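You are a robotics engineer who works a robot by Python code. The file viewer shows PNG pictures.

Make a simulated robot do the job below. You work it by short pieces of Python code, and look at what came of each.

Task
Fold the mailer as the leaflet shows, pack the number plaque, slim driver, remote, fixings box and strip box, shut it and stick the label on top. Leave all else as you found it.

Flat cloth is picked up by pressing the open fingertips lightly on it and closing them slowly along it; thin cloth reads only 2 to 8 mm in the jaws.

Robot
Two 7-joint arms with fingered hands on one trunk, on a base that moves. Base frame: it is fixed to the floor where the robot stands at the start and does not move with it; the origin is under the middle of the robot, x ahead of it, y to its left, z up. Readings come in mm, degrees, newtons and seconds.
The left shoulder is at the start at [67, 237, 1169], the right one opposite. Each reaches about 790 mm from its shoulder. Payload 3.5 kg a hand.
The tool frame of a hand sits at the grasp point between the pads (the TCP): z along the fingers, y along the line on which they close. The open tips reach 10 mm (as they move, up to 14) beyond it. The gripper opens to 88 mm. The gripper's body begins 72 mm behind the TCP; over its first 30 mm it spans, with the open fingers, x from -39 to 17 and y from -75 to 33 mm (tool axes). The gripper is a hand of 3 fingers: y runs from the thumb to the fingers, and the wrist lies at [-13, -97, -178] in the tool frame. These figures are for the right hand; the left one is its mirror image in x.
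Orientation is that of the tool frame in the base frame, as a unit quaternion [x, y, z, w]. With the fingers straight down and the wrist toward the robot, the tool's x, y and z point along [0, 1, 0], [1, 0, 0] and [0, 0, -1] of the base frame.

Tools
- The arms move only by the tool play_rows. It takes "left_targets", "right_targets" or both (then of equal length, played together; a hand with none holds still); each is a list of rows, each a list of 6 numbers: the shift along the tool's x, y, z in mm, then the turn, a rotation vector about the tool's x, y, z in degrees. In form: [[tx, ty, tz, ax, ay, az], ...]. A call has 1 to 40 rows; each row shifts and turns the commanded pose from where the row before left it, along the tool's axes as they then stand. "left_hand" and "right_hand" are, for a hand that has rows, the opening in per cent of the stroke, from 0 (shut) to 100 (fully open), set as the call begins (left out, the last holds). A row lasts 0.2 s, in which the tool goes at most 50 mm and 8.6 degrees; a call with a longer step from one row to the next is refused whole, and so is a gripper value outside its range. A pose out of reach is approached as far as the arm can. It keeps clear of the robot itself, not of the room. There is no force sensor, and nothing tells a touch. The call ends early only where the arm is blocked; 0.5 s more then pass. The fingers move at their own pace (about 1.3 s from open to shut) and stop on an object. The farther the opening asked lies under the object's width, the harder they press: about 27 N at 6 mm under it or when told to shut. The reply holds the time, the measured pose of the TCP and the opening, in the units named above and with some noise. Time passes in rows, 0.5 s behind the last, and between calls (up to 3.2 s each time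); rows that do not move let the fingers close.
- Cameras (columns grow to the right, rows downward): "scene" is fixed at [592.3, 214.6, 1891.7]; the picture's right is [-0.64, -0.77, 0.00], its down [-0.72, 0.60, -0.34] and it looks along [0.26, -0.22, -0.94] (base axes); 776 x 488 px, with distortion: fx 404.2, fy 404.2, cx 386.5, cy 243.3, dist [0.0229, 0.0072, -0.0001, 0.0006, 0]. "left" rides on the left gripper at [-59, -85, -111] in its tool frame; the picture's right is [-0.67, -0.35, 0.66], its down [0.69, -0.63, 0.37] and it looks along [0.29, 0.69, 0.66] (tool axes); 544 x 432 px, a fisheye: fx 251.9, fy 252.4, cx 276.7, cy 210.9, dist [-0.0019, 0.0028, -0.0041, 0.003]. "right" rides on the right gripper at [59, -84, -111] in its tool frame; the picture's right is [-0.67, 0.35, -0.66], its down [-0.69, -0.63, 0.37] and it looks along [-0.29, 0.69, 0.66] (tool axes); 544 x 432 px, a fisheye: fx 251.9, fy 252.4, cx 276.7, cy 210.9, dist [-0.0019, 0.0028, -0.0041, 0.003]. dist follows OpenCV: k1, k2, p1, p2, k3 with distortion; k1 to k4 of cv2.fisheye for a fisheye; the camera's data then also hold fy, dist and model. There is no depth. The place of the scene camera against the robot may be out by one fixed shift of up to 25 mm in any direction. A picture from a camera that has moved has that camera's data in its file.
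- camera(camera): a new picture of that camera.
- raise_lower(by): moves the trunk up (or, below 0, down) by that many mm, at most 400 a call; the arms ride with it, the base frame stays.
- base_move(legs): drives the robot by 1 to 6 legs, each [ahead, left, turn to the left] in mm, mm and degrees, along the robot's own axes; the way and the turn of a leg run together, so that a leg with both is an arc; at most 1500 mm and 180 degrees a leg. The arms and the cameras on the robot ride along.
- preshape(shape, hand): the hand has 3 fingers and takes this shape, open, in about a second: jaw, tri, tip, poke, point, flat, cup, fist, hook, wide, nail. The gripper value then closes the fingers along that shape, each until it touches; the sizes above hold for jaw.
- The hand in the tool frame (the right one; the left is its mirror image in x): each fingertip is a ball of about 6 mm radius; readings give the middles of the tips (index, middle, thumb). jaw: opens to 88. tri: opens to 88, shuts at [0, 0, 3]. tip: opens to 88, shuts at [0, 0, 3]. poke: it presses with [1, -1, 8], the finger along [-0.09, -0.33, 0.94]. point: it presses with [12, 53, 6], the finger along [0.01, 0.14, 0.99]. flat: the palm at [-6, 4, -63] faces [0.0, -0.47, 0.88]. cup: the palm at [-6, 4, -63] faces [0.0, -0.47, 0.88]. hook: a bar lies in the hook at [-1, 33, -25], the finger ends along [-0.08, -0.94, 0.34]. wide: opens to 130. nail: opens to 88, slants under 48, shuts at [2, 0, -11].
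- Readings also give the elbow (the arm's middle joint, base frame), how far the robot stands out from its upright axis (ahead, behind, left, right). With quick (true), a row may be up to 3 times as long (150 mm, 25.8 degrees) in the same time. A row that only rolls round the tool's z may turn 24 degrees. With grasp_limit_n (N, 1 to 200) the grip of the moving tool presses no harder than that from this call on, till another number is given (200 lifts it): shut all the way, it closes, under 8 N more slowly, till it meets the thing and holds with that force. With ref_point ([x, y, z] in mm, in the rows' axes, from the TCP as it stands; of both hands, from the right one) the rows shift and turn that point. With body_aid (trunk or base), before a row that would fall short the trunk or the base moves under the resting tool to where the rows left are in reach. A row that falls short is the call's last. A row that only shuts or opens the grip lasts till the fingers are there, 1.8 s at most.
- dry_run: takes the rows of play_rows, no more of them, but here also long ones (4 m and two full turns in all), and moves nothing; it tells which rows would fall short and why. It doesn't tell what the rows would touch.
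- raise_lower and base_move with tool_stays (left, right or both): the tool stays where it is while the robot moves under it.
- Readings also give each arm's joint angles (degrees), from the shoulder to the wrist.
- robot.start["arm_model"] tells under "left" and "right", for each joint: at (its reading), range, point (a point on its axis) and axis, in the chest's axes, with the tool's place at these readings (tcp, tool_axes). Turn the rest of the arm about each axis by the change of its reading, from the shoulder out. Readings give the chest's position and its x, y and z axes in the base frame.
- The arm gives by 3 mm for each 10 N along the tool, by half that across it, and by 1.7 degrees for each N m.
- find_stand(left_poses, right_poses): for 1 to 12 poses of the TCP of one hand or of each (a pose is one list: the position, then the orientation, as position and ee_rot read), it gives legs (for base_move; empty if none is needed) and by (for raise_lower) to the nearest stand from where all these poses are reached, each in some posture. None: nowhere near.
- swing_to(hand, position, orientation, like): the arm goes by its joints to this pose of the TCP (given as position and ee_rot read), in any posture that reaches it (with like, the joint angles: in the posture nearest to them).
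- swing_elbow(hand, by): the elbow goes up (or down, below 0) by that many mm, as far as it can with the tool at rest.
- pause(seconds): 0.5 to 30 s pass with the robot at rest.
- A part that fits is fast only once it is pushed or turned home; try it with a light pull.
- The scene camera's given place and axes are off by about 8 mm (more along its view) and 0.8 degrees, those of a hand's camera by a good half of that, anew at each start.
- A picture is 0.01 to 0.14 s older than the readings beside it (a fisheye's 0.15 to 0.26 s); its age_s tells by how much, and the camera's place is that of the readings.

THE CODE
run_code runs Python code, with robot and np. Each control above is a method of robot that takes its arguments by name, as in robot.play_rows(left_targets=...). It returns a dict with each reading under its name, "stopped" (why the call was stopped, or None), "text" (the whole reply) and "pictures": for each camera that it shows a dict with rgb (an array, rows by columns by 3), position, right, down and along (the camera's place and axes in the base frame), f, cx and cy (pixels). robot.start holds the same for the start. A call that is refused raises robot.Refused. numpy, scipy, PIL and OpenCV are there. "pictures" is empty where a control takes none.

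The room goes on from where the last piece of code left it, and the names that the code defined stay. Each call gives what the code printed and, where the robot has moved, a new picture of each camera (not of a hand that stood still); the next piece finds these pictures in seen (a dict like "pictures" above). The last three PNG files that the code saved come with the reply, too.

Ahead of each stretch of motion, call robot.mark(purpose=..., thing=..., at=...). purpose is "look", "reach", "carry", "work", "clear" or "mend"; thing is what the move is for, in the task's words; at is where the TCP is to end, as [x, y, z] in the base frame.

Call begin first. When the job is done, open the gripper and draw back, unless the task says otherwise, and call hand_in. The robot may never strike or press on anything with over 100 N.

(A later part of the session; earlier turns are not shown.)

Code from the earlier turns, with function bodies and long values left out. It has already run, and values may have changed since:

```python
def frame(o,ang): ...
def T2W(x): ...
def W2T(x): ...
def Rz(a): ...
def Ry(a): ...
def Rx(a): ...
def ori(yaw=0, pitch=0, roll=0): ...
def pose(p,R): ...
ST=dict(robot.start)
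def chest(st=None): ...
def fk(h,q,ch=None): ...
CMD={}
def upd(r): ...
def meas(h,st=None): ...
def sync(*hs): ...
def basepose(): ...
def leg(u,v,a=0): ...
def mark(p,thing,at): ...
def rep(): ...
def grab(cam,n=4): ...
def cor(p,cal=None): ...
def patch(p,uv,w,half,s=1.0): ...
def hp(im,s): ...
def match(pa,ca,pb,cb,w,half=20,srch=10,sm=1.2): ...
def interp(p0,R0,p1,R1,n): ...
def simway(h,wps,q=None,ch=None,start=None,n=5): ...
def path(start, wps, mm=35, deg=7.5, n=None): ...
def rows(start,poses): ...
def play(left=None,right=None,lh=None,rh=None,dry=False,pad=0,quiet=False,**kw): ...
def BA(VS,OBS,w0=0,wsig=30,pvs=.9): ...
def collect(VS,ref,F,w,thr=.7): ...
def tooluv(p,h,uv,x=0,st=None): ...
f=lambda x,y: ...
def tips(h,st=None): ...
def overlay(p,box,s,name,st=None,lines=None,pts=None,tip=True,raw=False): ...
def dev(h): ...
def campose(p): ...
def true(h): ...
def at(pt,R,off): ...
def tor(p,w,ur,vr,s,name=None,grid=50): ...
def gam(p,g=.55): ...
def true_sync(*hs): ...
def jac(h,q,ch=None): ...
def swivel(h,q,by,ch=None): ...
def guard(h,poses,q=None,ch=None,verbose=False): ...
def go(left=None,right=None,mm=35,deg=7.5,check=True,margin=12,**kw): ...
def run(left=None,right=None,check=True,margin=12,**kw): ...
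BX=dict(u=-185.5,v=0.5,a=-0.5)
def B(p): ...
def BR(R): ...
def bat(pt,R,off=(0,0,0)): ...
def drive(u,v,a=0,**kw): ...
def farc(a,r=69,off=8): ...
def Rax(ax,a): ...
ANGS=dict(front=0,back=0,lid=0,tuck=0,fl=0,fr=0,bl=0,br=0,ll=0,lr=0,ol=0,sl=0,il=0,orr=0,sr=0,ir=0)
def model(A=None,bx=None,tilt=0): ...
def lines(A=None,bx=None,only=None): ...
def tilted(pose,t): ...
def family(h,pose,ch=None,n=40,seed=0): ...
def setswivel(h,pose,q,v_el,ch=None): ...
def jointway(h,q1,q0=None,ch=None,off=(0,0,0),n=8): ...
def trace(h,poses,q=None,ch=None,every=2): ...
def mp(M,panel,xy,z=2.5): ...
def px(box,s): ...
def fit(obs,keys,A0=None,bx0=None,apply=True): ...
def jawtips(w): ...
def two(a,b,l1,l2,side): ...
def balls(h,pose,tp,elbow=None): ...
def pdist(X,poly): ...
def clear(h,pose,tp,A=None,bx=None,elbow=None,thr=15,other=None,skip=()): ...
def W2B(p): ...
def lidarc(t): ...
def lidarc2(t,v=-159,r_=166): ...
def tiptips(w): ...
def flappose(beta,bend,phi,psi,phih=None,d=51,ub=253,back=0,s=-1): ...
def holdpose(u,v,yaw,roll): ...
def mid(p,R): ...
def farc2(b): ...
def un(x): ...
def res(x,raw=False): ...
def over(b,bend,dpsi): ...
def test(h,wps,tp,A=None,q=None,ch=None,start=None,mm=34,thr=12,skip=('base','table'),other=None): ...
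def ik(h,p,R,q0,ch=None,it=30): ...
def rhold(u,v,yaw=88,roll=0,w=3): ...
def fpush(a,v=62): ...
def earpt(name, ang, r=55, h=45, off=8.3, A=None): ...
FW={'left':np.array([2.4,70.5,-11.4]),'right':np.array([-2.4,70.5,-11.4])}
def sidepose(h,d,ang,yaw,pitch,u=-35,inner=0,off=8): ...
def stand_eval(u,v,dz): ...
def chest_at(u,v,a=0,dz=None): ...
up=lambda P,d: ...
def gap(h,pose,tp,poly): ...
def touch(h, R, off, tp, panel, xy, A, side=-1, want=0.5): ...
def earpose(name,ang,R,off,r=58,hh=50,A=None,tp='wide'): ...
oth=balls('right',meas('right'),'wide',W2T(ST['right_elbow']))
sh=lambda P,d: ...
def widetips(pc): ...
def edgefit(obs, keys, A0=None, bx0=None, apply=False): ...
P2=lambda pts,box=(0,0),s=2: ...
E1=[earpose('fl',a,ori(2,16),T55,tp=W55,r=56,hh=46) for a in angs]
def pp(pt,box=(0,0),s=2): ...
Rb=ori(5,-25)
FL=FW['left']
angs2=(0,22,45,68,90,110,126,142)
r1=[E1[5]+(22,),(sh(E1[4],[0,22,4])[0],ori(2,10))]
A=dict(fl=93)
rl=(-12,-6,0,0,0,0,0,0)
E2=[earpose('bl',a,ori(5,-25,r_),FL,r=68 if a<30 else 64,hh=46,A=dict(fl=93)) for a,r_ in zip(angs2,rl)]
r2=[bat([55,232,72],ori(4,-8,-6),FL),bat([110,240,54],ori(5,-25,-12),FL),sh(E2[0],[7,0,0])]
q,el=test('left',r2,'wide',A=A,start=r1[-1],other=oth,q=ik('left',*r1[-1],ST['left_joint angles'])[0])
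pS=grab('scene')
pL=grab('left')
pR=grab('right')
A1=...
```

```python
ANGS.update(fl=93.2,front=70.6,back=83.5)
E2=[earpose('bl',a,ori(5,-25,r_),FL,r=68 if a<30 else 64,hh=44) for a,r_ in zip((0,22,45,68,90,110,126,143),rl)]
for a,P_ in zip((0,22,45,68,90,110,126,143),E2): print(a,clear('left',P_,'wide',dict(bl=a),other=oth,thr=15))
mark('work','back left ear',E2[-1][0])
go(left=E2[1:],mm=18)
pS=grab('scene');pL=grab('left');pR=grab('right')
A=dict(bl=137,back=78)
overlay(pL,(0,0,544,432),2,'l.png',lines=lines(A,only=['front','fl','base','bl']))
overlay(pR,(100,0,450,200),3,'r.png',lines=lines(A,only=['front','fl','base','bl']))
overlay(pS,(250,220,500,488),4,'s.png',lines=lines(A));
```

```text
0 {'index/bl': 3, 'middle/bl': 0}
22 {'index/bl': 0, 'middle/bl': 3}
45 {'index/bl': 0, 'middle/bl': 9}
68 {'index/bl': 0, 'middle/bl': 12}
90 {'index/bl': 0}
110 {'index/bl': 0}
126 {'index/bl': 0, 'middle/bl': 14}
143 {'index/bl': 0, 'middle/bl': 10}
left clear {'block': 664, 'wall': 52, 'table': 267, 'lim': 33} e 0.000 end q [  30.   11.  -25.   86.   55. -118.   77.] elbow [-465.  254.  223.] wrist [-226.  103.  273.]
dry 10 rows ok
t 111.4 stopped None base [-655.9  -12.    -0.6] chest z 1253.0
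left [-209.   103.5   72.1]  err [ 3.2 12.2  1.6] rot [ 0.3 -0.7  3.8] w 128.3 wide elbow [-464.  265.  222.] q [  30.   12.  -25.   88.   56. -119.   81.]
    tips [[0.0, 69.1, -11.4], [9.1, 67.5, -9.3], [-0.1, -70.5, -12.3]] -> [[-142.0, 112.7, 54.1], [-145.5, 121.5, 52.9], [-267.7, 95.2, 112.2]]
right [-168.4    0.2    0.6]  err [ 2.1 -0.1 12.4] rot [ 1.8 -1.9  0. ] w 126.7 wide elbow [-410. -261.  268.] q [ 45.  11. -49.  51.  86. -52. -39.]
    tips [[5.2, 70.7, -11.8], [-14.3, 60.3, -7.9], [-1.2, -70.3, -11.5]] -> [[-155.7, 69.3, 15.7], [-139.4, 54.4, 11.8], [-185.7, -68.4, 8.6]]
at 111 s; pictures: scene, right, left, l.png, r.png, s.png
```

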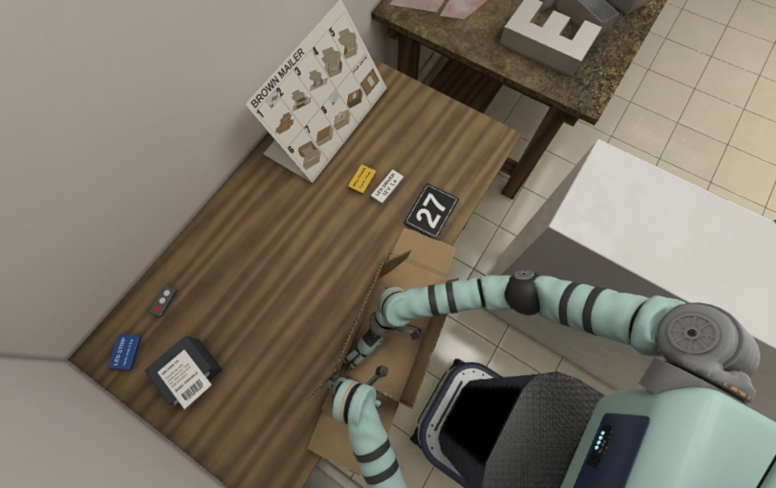

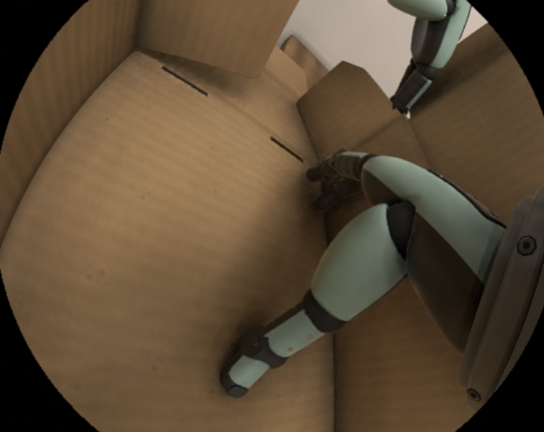

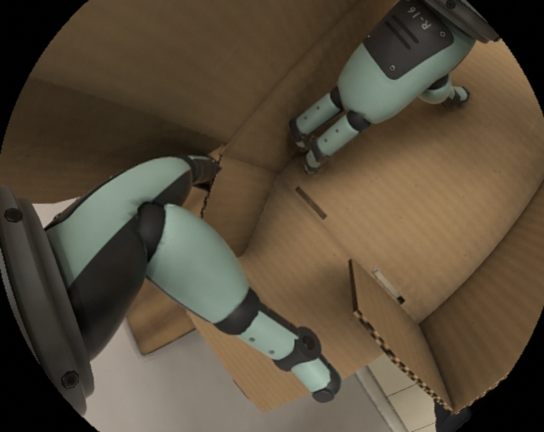

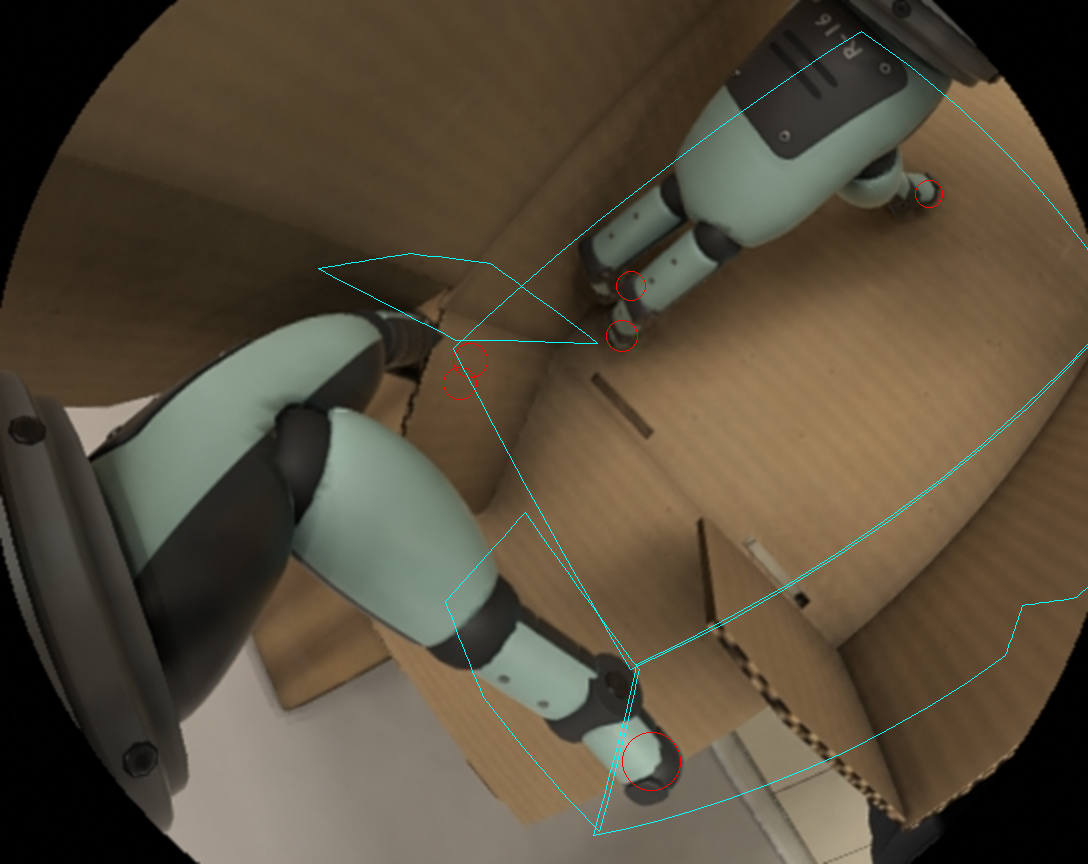

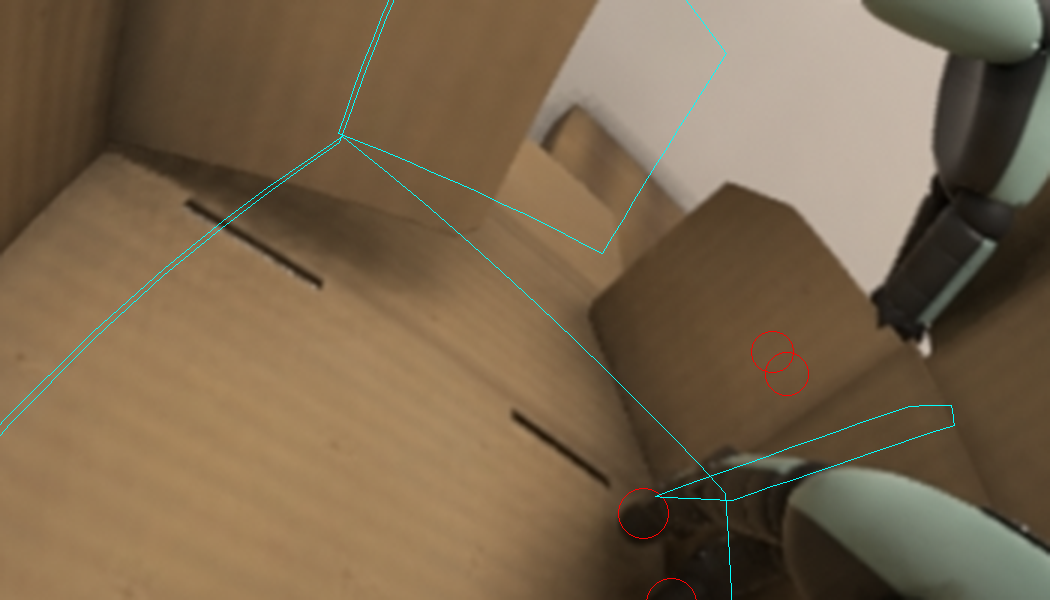

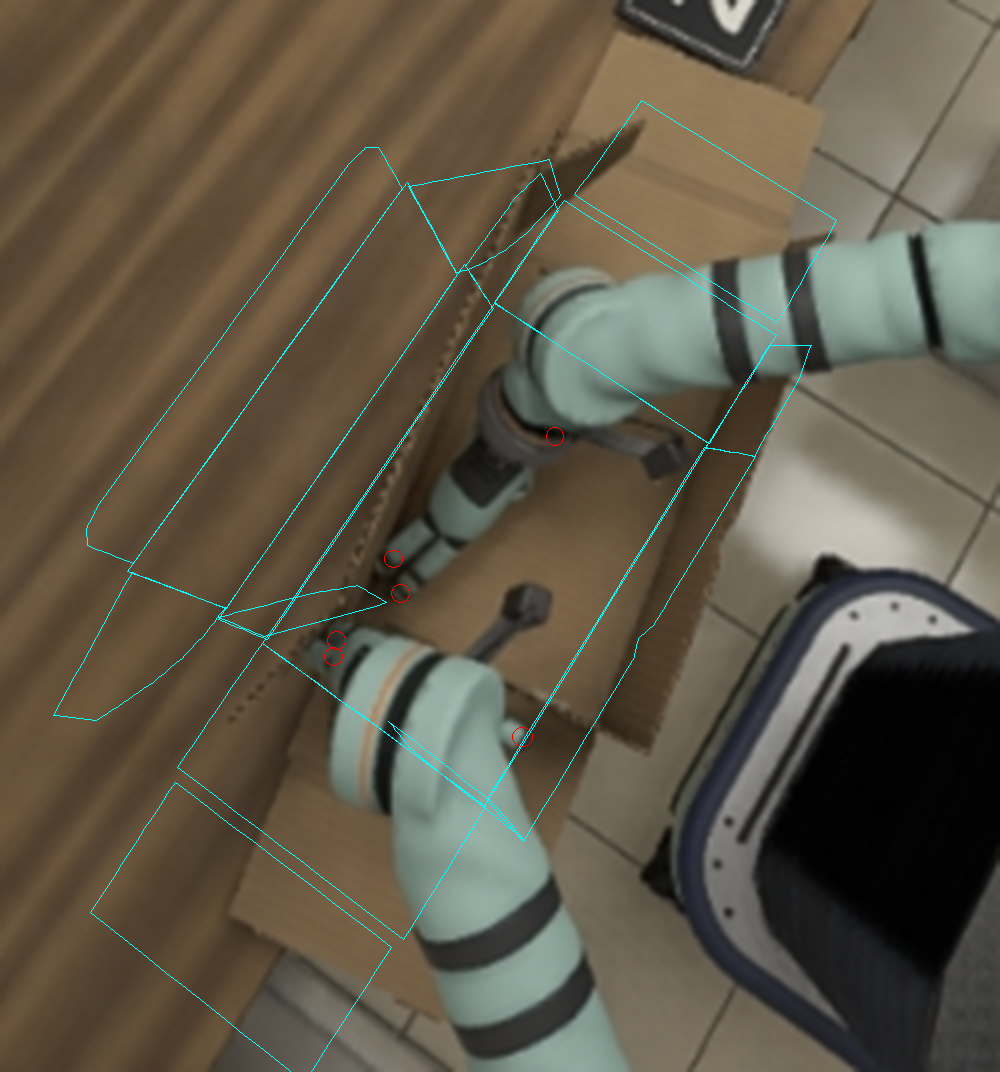

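```python
sb=(250,220)
obs=[(pS,'il',(81,314),pp((231,912),sb,4)),(pS,'il',(-81,314),pp((440,1020),sb,4)),(pS,'ir',(-81,-314),pp((826,104),sb,4)),(pS,'ir',(81,-314),pp((620,33),sb,4)),
 (pL,'base',(63.5,124.5),pp((596,375))),(pL,'base',(28.5,124.5),pp((650,436))),(pL,'base',(-28.5,124.5),pp((748,540))),(pL,'base',(-63.5,124.5),pp((804,604))),
 (pR,'base',(-63.5,124.5),pp((188,202),(100,0),3)),(pR,'base',(-28.5,124.5),pp((322,285),(100,0),3)),(pR,'base',(28.5,124.5),pp((513,413),(100,0),3)),(pR,'base',(63.5,124.5),pp((609,484),(100,0),3))]
_=fit(obs,['u','v','a'],bx0=dict(a=12,v=-40,u=-200))
obs=[(pL,'fl',(-156,212),pp((712,628))),(pL,'fl',(-89.5,212),pp((700,520))),(pR,'fl',(-89.5,212),pp((470,232),(100,0),3)),(pL,'front',(-174,129.5),pp((905,825)))]
_=fit(obs,['fl','front'])
obs=[(pL,'bl',(89.5,212),pp((480,514))),(pR,'bl',(89.5,212),pp((590,308),(100,0),3)),(pR,'bl',(156,212),pp((727,182),(100,0),3)),(pR,'bl',(172,129.5),pp((910,343),(100,0),3))]
_=fit(obs,['bl','back'],dict(bl=25,back=92))
overlay(pL,(0,0,544,432),2,'l.png',lines=lines())
overlay(pR,(0,0,544,432),2,'r.png',lines=lines())
overlay(pS,(250,150,520,488),3.5,'s.png',lines=lines());
print([W2B(t).round() for t in tips('left')],[W2B(t).round() for t in tips('right')])
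```

```text
{'u': -198.0, 'v': -43.0, 'a': 9.3} res [-1.5  0.3  6.9  3.4 -0.   2.8 -0.7 -0.1 -1.1 -0.7 -0.4 -1.8 -1.1 -0.5 -0.2  0.7 -2.1 -0.1 -2.  -0.3 -0.5  0.8 -0.3  0.5]
{'fl': 91.6, 'front': 69.4} res [ 0.2  0.2 -1.6 -2.2  1.3  0.2 -4.4  5.3]
{'bl': 18.3, 'back': 94.7} res [ 0.2 -2.4 -1.1 -0.2  1.1 -0.5 -2.2  0.5]
[array([ 80., 145.,  54.]), array([ 78., 154.,  53.]), array([-47., 148., 112.])] [array([ 60., 104.,  16.]), array([74., 87., 12.]), array([  8., -27.,   9.])]
at 111 s; pictures: l.png, r.png, s.png
```

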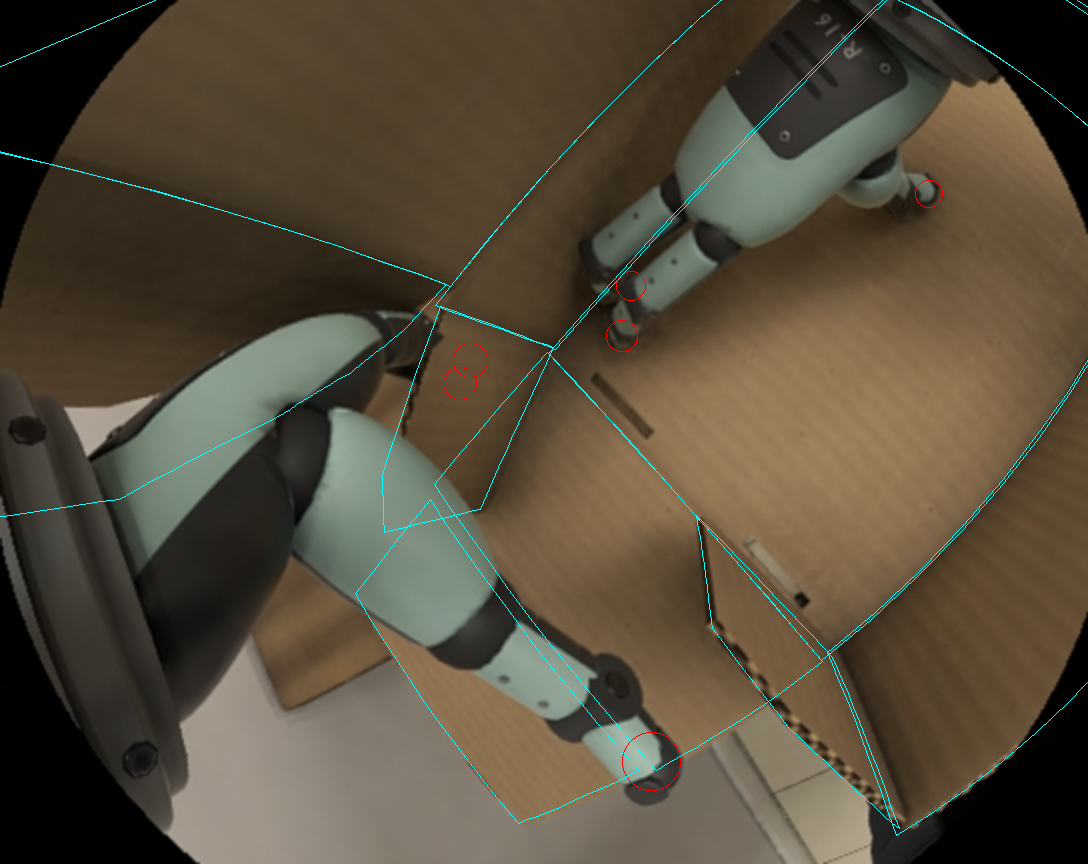

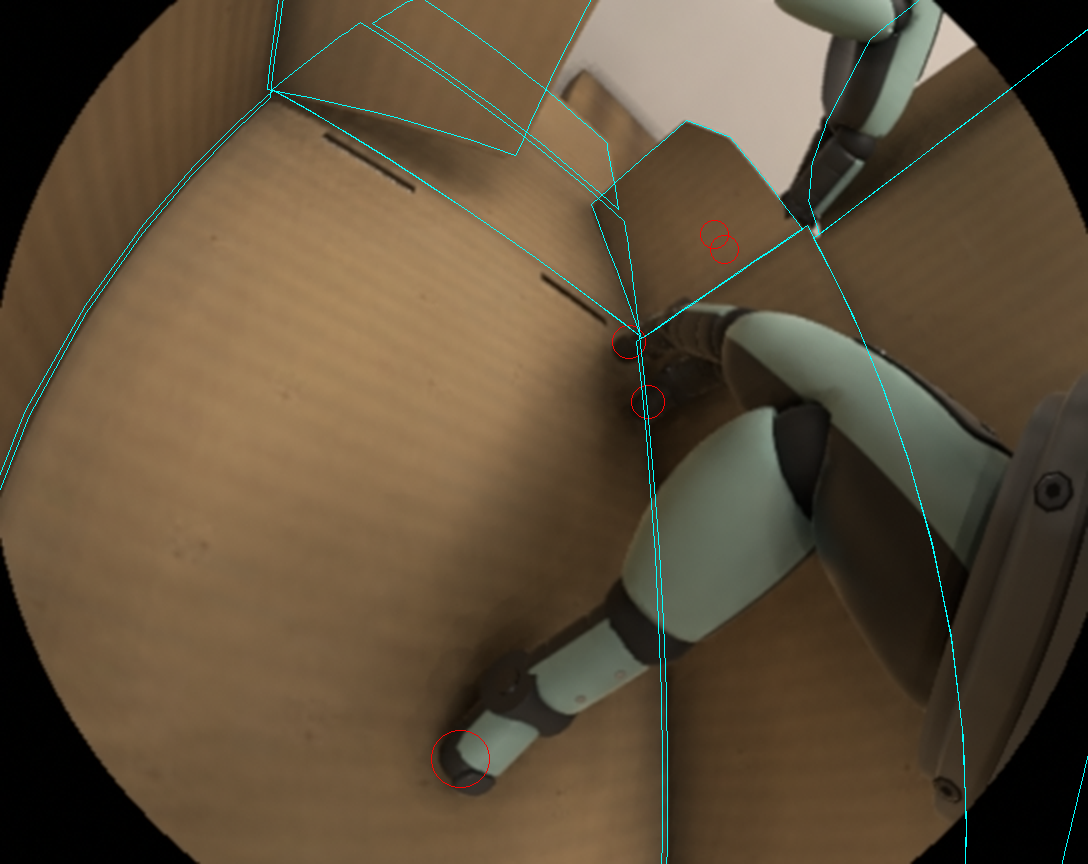

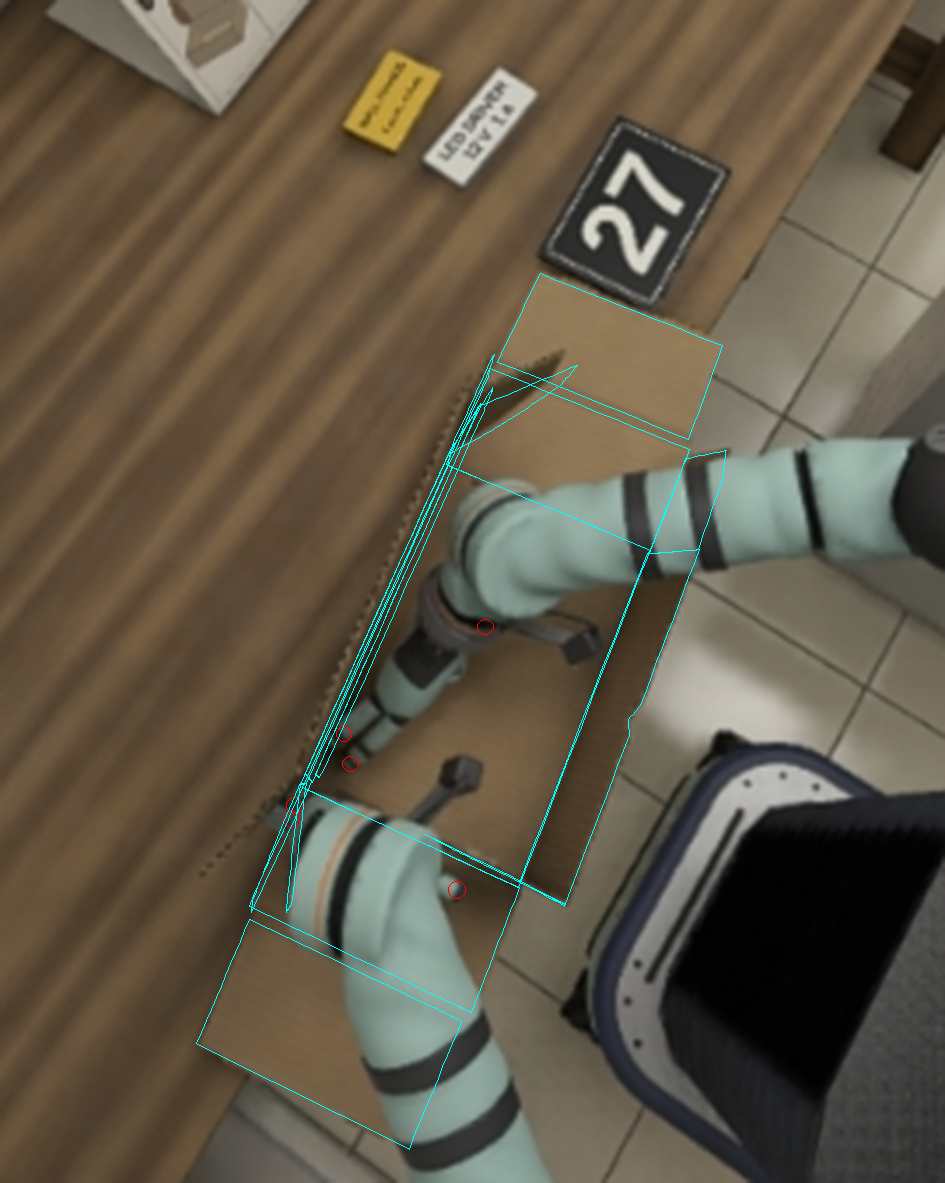

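```python
_=edgefit([(pS,'tuck',((423.5,-90),(423.5,90)),P2([(418,500),(375,600),(340,680)],(250,150),3.5),1.25)],['lid'],apply=True)
print(clear('right',meas('right'),[np.array(t) for t in ST['right_fingertips']],elbow=W2T(ST['right_elbow']),thr=20))
for u_ in (13,20,28,36):
    print(u_,clear('right',up(rhold(u_,-22,80,0,0.5),8),'wide',dict(back=84,lid=4.5,lr=39),thr=25,skip=('base','table')))
```

```text
{'lid': 1.9} res [ 0.4 -0.1 -0.3]
{'index/base': 5, 'middle/base': 1, 'thumb/base': -2, 'palm/back': 16, 'index/back': 16, 'middle/back': 0, 'wrist/lid': 6, 'palm/lid': 17, 'flange/lid': 10, 'index/table': 9, 'middle/table': 5, 'thumb/table': 2}
13 {'wrist/lid': 25, 'wrist/lr': 6, 'flange/lr': 22}
20 {'wrist/lid': 18, 'wrist/lr': 0, 'flange/lr': 16}
28 {'wrist/lid': 10, 'flange/lid': 19, 'wrist/lr': -6, 'flange/lr': 10}
36 {'middle/back': 18, 'wrist/lid': 2, 'flange/lid': 11, 'wrist/lr': -12, 'flange/lr': 4}
at 111 s; pictures: none, as the robot has not moved
```

```python
ANGS.update(bl=0,back=84,lid=3)
Rb=ori(-2,-30,-20)
e0=earpose('bl',0,Rb,FL,r=75,hh=24)
print(W2B(e0[0]+e0[1]@FL).round(),clear('left',e0,'wide',thr=20))
lw=[(sh(CMD['left'],Rz(BX['a'])@np.array([14,32,0]))[0],CMD['left'][1],14),bat([112,205,40],ori(-3,-28,-14),FL)+(22,),sh(e0,Rz(BX['a'])@np.array([10,0,0]))+(15,)]
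PL=path(CMD['left'],lw)
hd=rhold(30,-26,80,0,-0.5)
rw=[(CMD['right'][0]+np.array([-4,-12,24]),CMD['right'][1],14),up(hd,17)+(22,),hd+(7,)]
PR=[CMD['right']]*3+path(CMD['right'],rw)
print(len(PL),len(PR))
for P_ in PL: print(W2B(P_[0]+P_[1]@FL).round(),clear('left',P_,'wide',thr=6))
mark('mend','back left ear',PL[-1][0])
run(left=PL,right=PR)
pS=grab('scene');pL=grab('left');pR=grab('right')
overlay(pL,(0,0,544,432),2,'l.png',lines=lines())
overlay(pR,(0,0,544,432),2,'r.png',lines=lines())
overlay(pS,(250,150,520,488),3.5,'s.png',lines=lines());
```

```text
[ 97. 204.  25.] {'palm/bl': 19, 'index/bl': 1, 'middle/bl': 0, 'index/ol': 19, 'middle/ol': 13, 'middle/table': 15}
6 10
[ 81. 143.  51.] {'index/back': -4, 'index/lid': 1, 'index/bl': -3, 'middle/bl': -3, 'index/ll': -6, 'middle/ll': -1}
[ 86. 154.  51.] {'index/back': 5, 'index/bl': -8, 'middle/bl': -8, 'index/ll': -6, 'middle/ll': 1}
[ 93. 168.  50.] {'index/bl': -6, 'middle/bl': -6, 'index/ll': -5}
[103. 187.  45.] {'index/bl': 5, 'middle/bl': 4, 'palm/ll': 4, 'index/ll': 5}
[112. 205.  40.] {}
[107. 204.  25.] {}
left clear {'block': 677, 'wall': 58, 'table': 267, 'lim': 36} e 0.001 end q [  27.   19.  -13.   79.   66. -101.   67.] elbow [-479.  306.  224.] wrist [-202.  234.  241.]
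right clear {'block': 169, 'wall': 471, 'table': 266, 'lim': 30} e 0.000 end q [ 50.  10. -44.  32. 104. -68. -66.] elbow [-394. -248.  290.] wrist [-150. -163.  164.]
dry 10 rows ok
t 113.9 stopped None base [-655.9  -12.1   -0.6] chest z 1253.8
left [-188.9  161.5   51.6]  err [ 1.  -0.2  0.4] rot [ 0.  0. -0.] w 130.2 wide elbow [-483.  303.  224.] q [  26.   19.  -12.   81.   66. -102.   67.]
    tips [[-4.2, 70.5, -12.4], [9.2, 70.7, -11.0], [-0.1, -70.5, -12.3]] -> [[-121.8, 170.3, 27.6], [-126.1, 182.0, 22.4], [-244.2, 158.6, 96.9]]
right [-159.3  -63.7   -5.2]  err [2.5 0.  7.6] rot [ 0.  -0.4  0.3] w 129.9 wide elbow [-393. -266.  284.] q [ 49.  13. -44.  39. 102. -68. -61.]
    tips [[5.5, 70.1, -13.5], [-9.2, 73.5, -13.2], [0.6, -72.1, -14.1]] -> [[-164.3, 6.3, 9.0], [-149.6, 9.6, 8.8], [-160.5, -135.9, 8.1]]
at 114 s; pictures: scene, right, left, l.png, r.png, s.png
```

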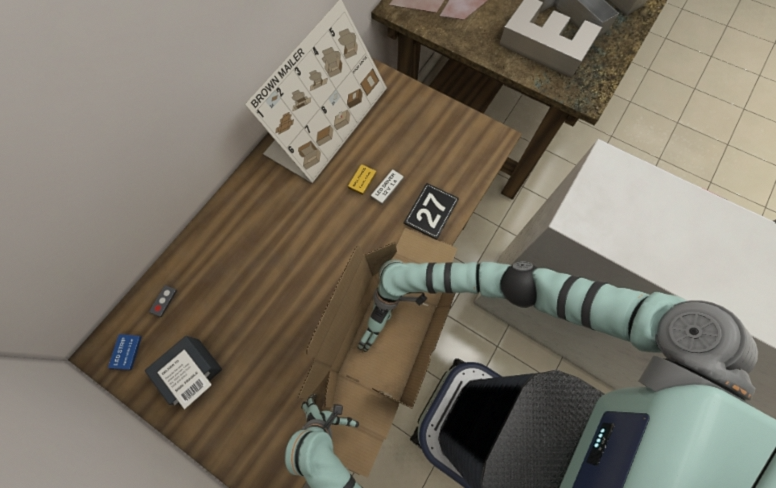

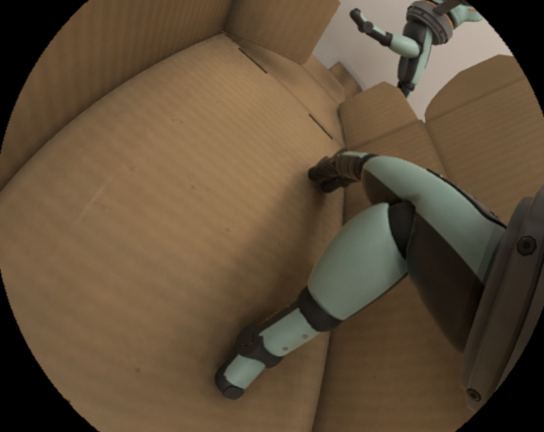

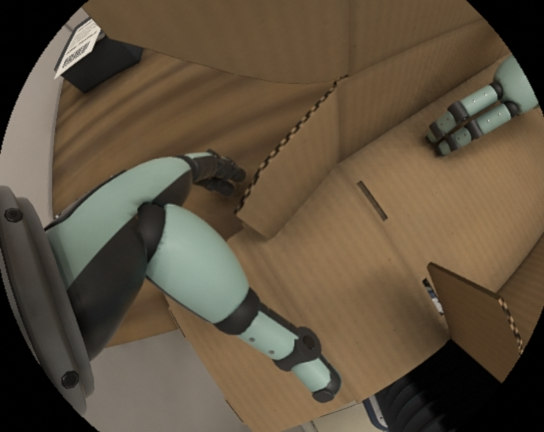

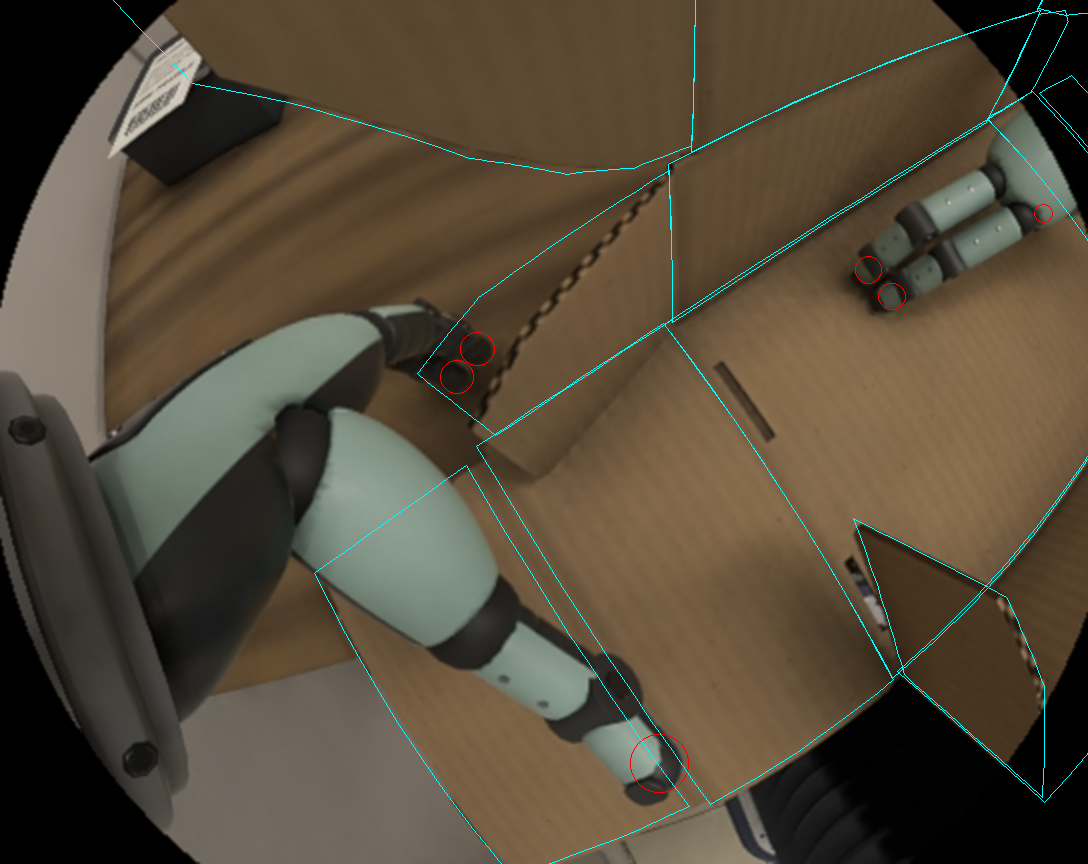

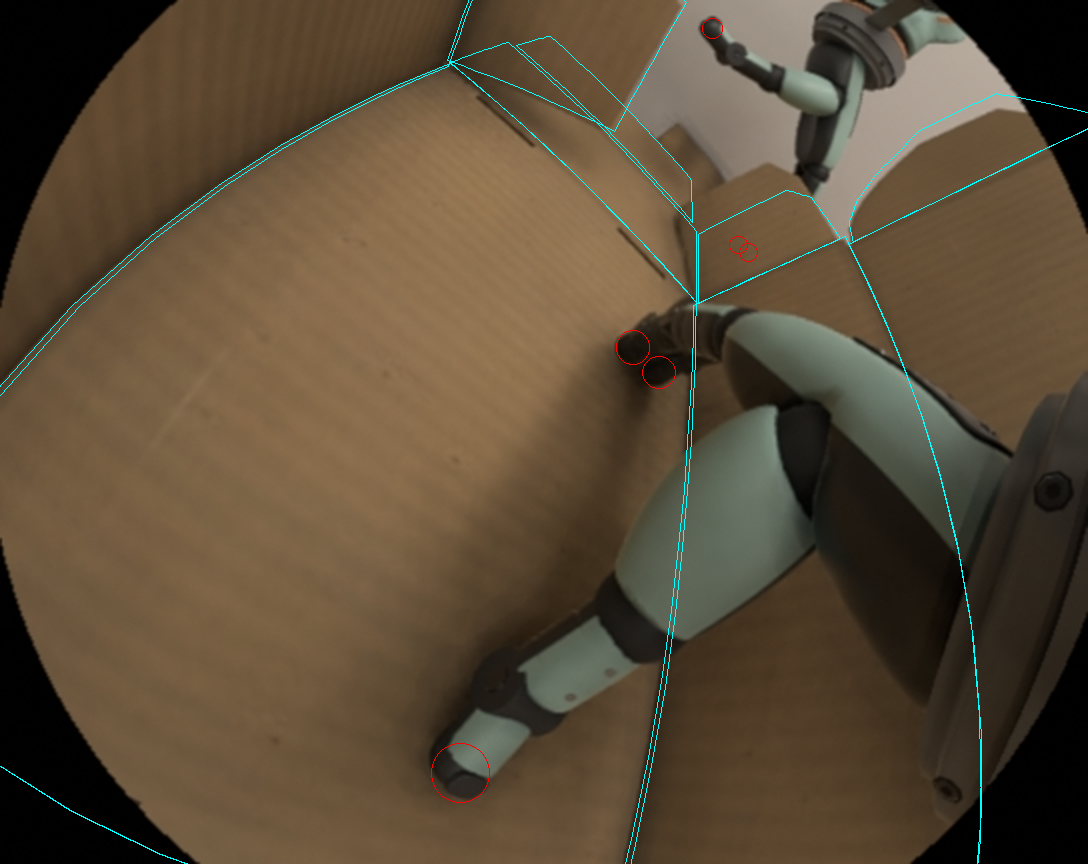

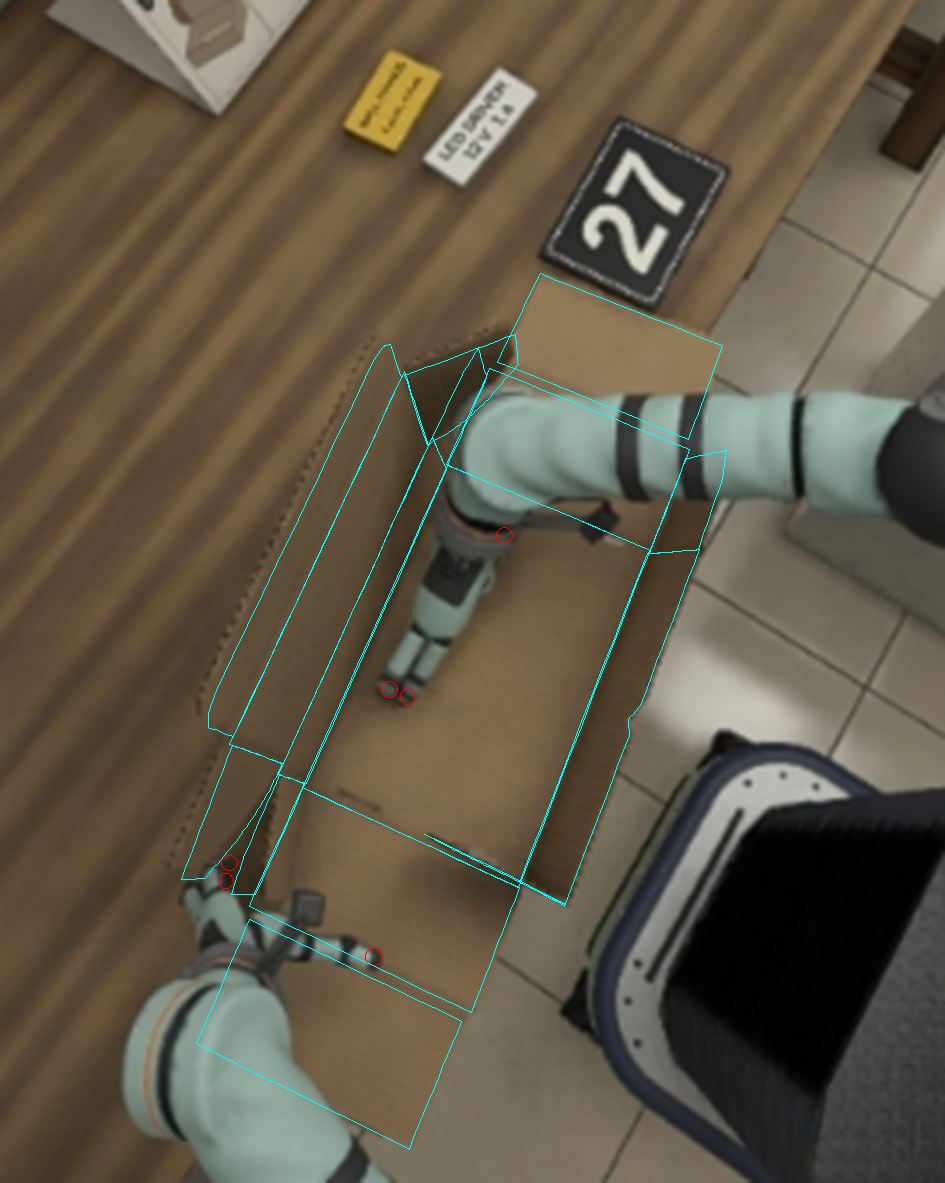

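```python
oth=balls('right',meas('right'),'wide',W2T(ST['right_elbow']))
angs2=(16,32,48,66,88,108,126,142);hhs=(23,23,23,26,34,42,44,44);rs=(73,72,71,70,68,66,66,66)
E2=[earpose('bl',a,Rb,FL,r=r_,hh=h_) for a,h_,r_ in zip(angs2,hhs,rs)]
for a,P_ in zip(angs2,E2): print(a,W2B(P_[0]+P_[1]@FL).round(),clear('left',P_,'wide',dict(bl=a),other=oth,thr=18),clear('right',meas('right'),'wide',dict(bl=a),thr=25,skip=('base','table','lr','lid')))
mark('work','back left ear',E2[-1][0])
go(left=E2[:4],mm=15)
pS=grab('scene');pL=grab('left');pR=grab('right')
A=dict(bl=64)
overlay(pL,(0,0,544,432),2,'l.png',lines=lines(A))
overlay(pR,(100,0,544,250),2.4,'r.png',lines=lines(A));
```

```text
16 [ 76. 202.  26.] {'palm/bl': 18, 'index/bl': 0, 'middle/bl': 1, 'middle/ol': 12, 'middle/table': 16} {'middle/back': 22}
32 [ 59. 196.  27.] {'index/bl': 0, 'middle/bl': 5, 'middle/ol': 14, 'middle/table': 18} {'middle/back': 22}
48 [ 44. 185.  29.] {'index/bl': 0, 'middle/bl': 8, 'middle/ol': 16} {'middle/back': 22}
66 [ 31. 170.  33.] {'index/bl': 0, 'middle/bl': 11} {'middle/back': 22}
88 [ 23. 146.  42.] {'index/bl': 0, 'middle/bl': 13} {'middle/back': 22}
108 [ 24. 122.  50.] {'index/bl': 0, 'middle/bl': 13} {'middle/back': 22}
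126 [ 30. 101.  52.] {'index/bl': 0, 'middle/bl': 12} {'middle/back': 22}
142 [41. 85. 51.] {'index/bl': 0, 'middle/bl': 11} {'middle/back': 22, 'index/bl': 13, 'middle/bl': 22}
left clear {'block': 704, 'wall': 57, 'table': 284, 'lim': 39} e 0.000 end q [  16.   16.  -17.   98.   64. -110.   80.] elbow [-532.  296.  198.] wrist [-271.  187.  250.]
dry 6 rows ok
t 115.6 stopped None base [-655.8  -12.2   -0.6] chest z 1253.6
left [-259.5  116.2   60.9]  err [0.2 1.3 0.7] rot [ 0.3 -0.2  0. ] w 130.2 wide elbow [-530.  297.  196.] q [  16.   17.  -17.   99.   65. -110.   81.]
    tips [[-3.7, 71.5, -13.1], [9.2, 70.7, -11.0], [-0.1, -70.5, -12.3]] -> [[-191.3, 126.1, 37.2], [-196.6, 137.0, 32.1], [-315.0, 113.0, 105.9]]
right [-159.3  -64.3   -4.8]  err [ 2.5 -0.6  8. ] rot [ 0.6 -0.5  0.4] w 128.5 wide elbow [-396. -264.  283.] q [ 49.  13. -44.  40. 102. -68. -62.]
    tips [[4.7, 71.2, -12.6], [-9.4, 72.2, -11.8], [-0.1, -70.4, -12.8]] -> [[-163.7, 6.7, 9.2], [-149.6, 7.6, 8.6], [-159.7, -134.9, 6.5]]
at 116 s; pictures: scene, left, l.png, r.png
```

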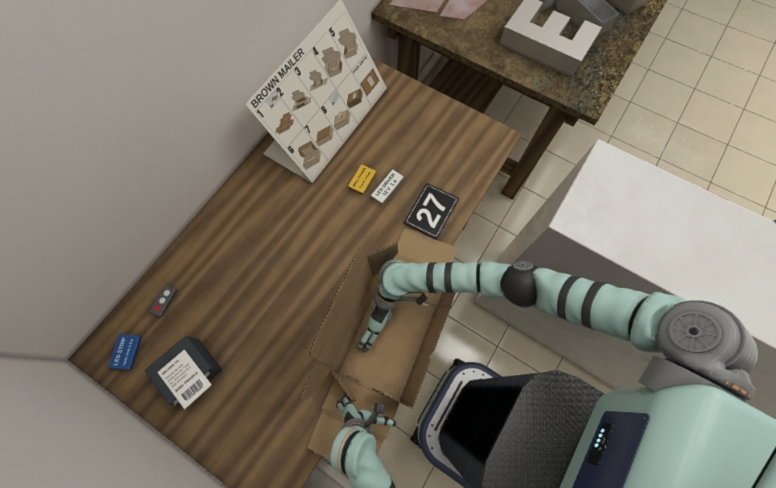

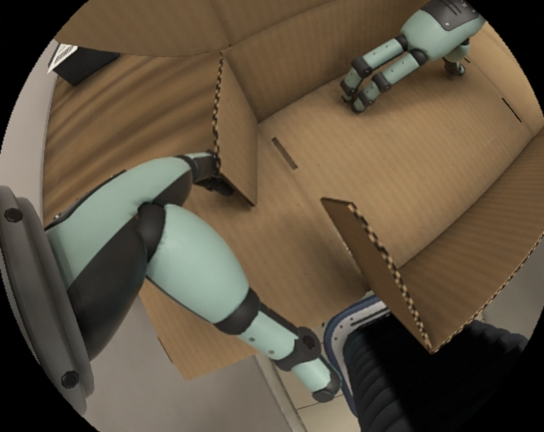

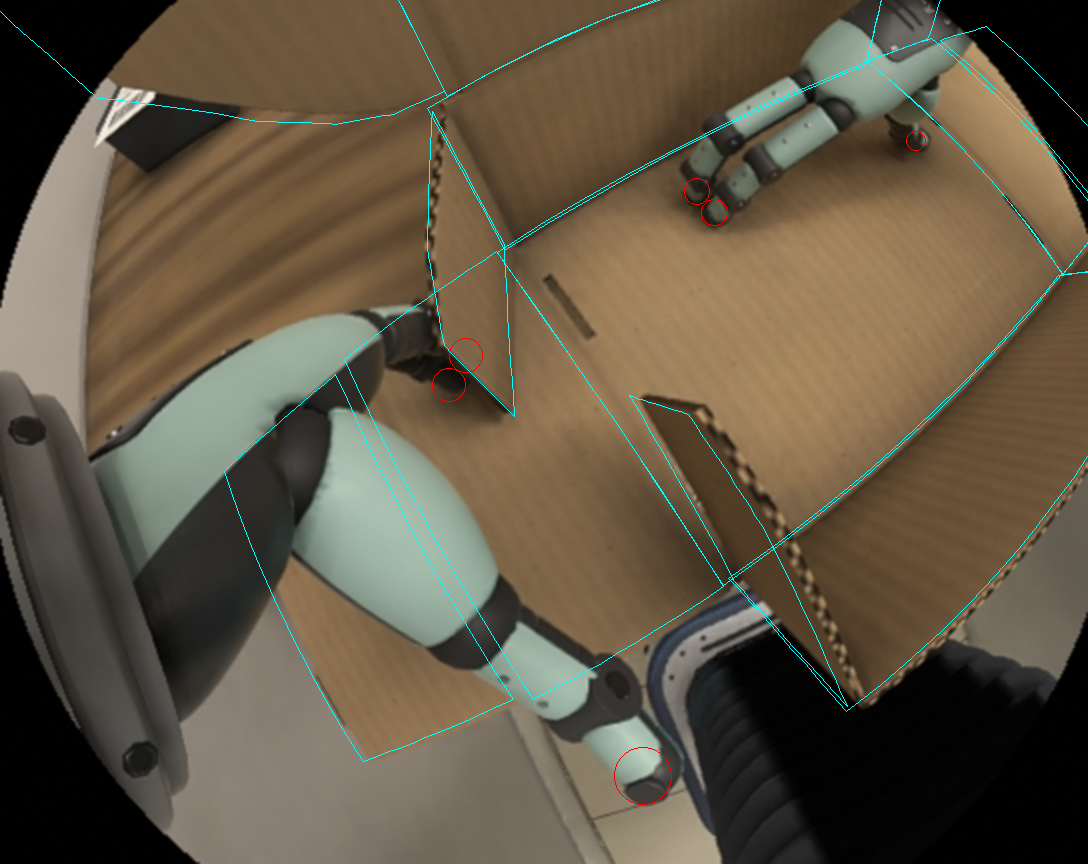

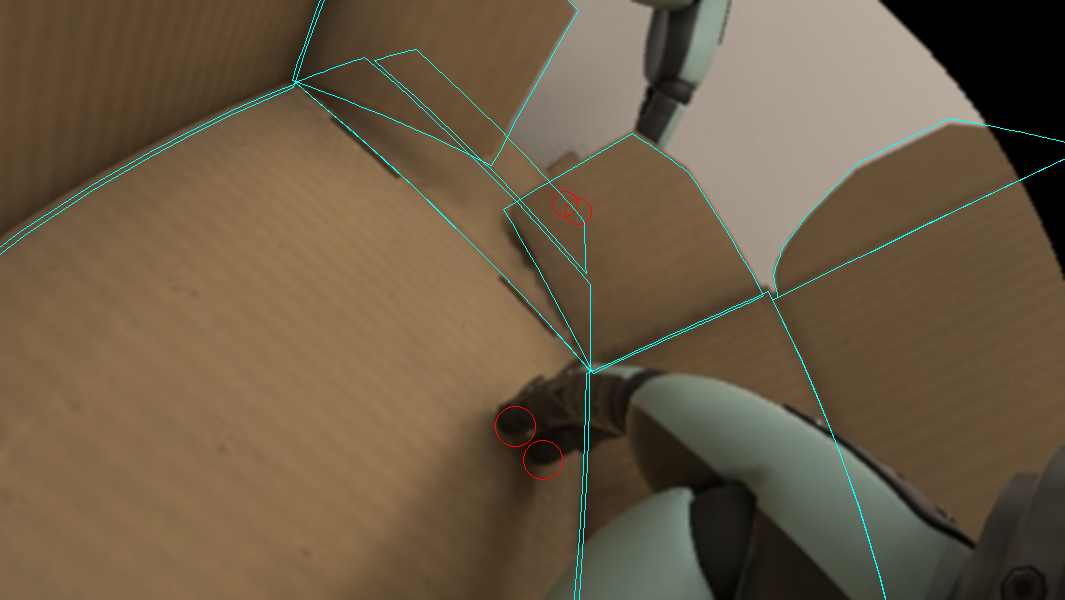

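```python
go(left=E2[4:],mm=17)
pS=grab('scene');pL=grab('left');pR=grab('right')
A=dict(bl=137,back=80)
overlay(pL,(0,0,544,432),2,'l.png',lines=lines(A))
overlay(pR,(100,0,544,250),2.4,'r.png',lines=lines(A));
```

```text
left clear {'block': 655, 'wall': 74, 'table': 277, 'lim': 31} e 0.001 end q [  25.    8.  -23.   91.   60. -110.   87.] elbow [-491.  246.  207.] wrist [-248.  105.  267.]
dry 6 rows ok
t 117.4 stopped None base [-655.8  -12.2   -0.6] chest z 1253.9
left [-234.9   35.    78.7]  err [1.4 1.7 1.4] rot [ 0.3 -0.2  0. ] w 129.4 wide elbow [-480.  265.  215.] q [  27.   13.  -27.   92.   63. -108.   90.]
    tips [[-4.6, 69.1, -11.3], [9.2, 70.7, -11.0], [-0.1, -70.5, -12.3]] -> [[-169.3, 43.1, 55.0], [-172.1, 55.7, 49.9], [-290.4, 31.8, 123.7]]
right [-160.8  -62.1   -4. ]  err [1.  1.6 8.8] rot [ 0.6 -0.5  0.4] w 130.2 wide elbow [-391. -264.  283.] q [ 49.  13. -44.  39. 102. -68. -62.]
    tips [[4.3, 69.5, -12.3], [-9.4, 72.2, -11.8], [0.8, -71.5, -14.2]] -> [[-164.8, 7.1, 9.7], [-151.1, 9.8, 9.4], [-162.1, -133.9, 8.7]]
at 117 s; pictures: scene, left, l.png, r.png
```

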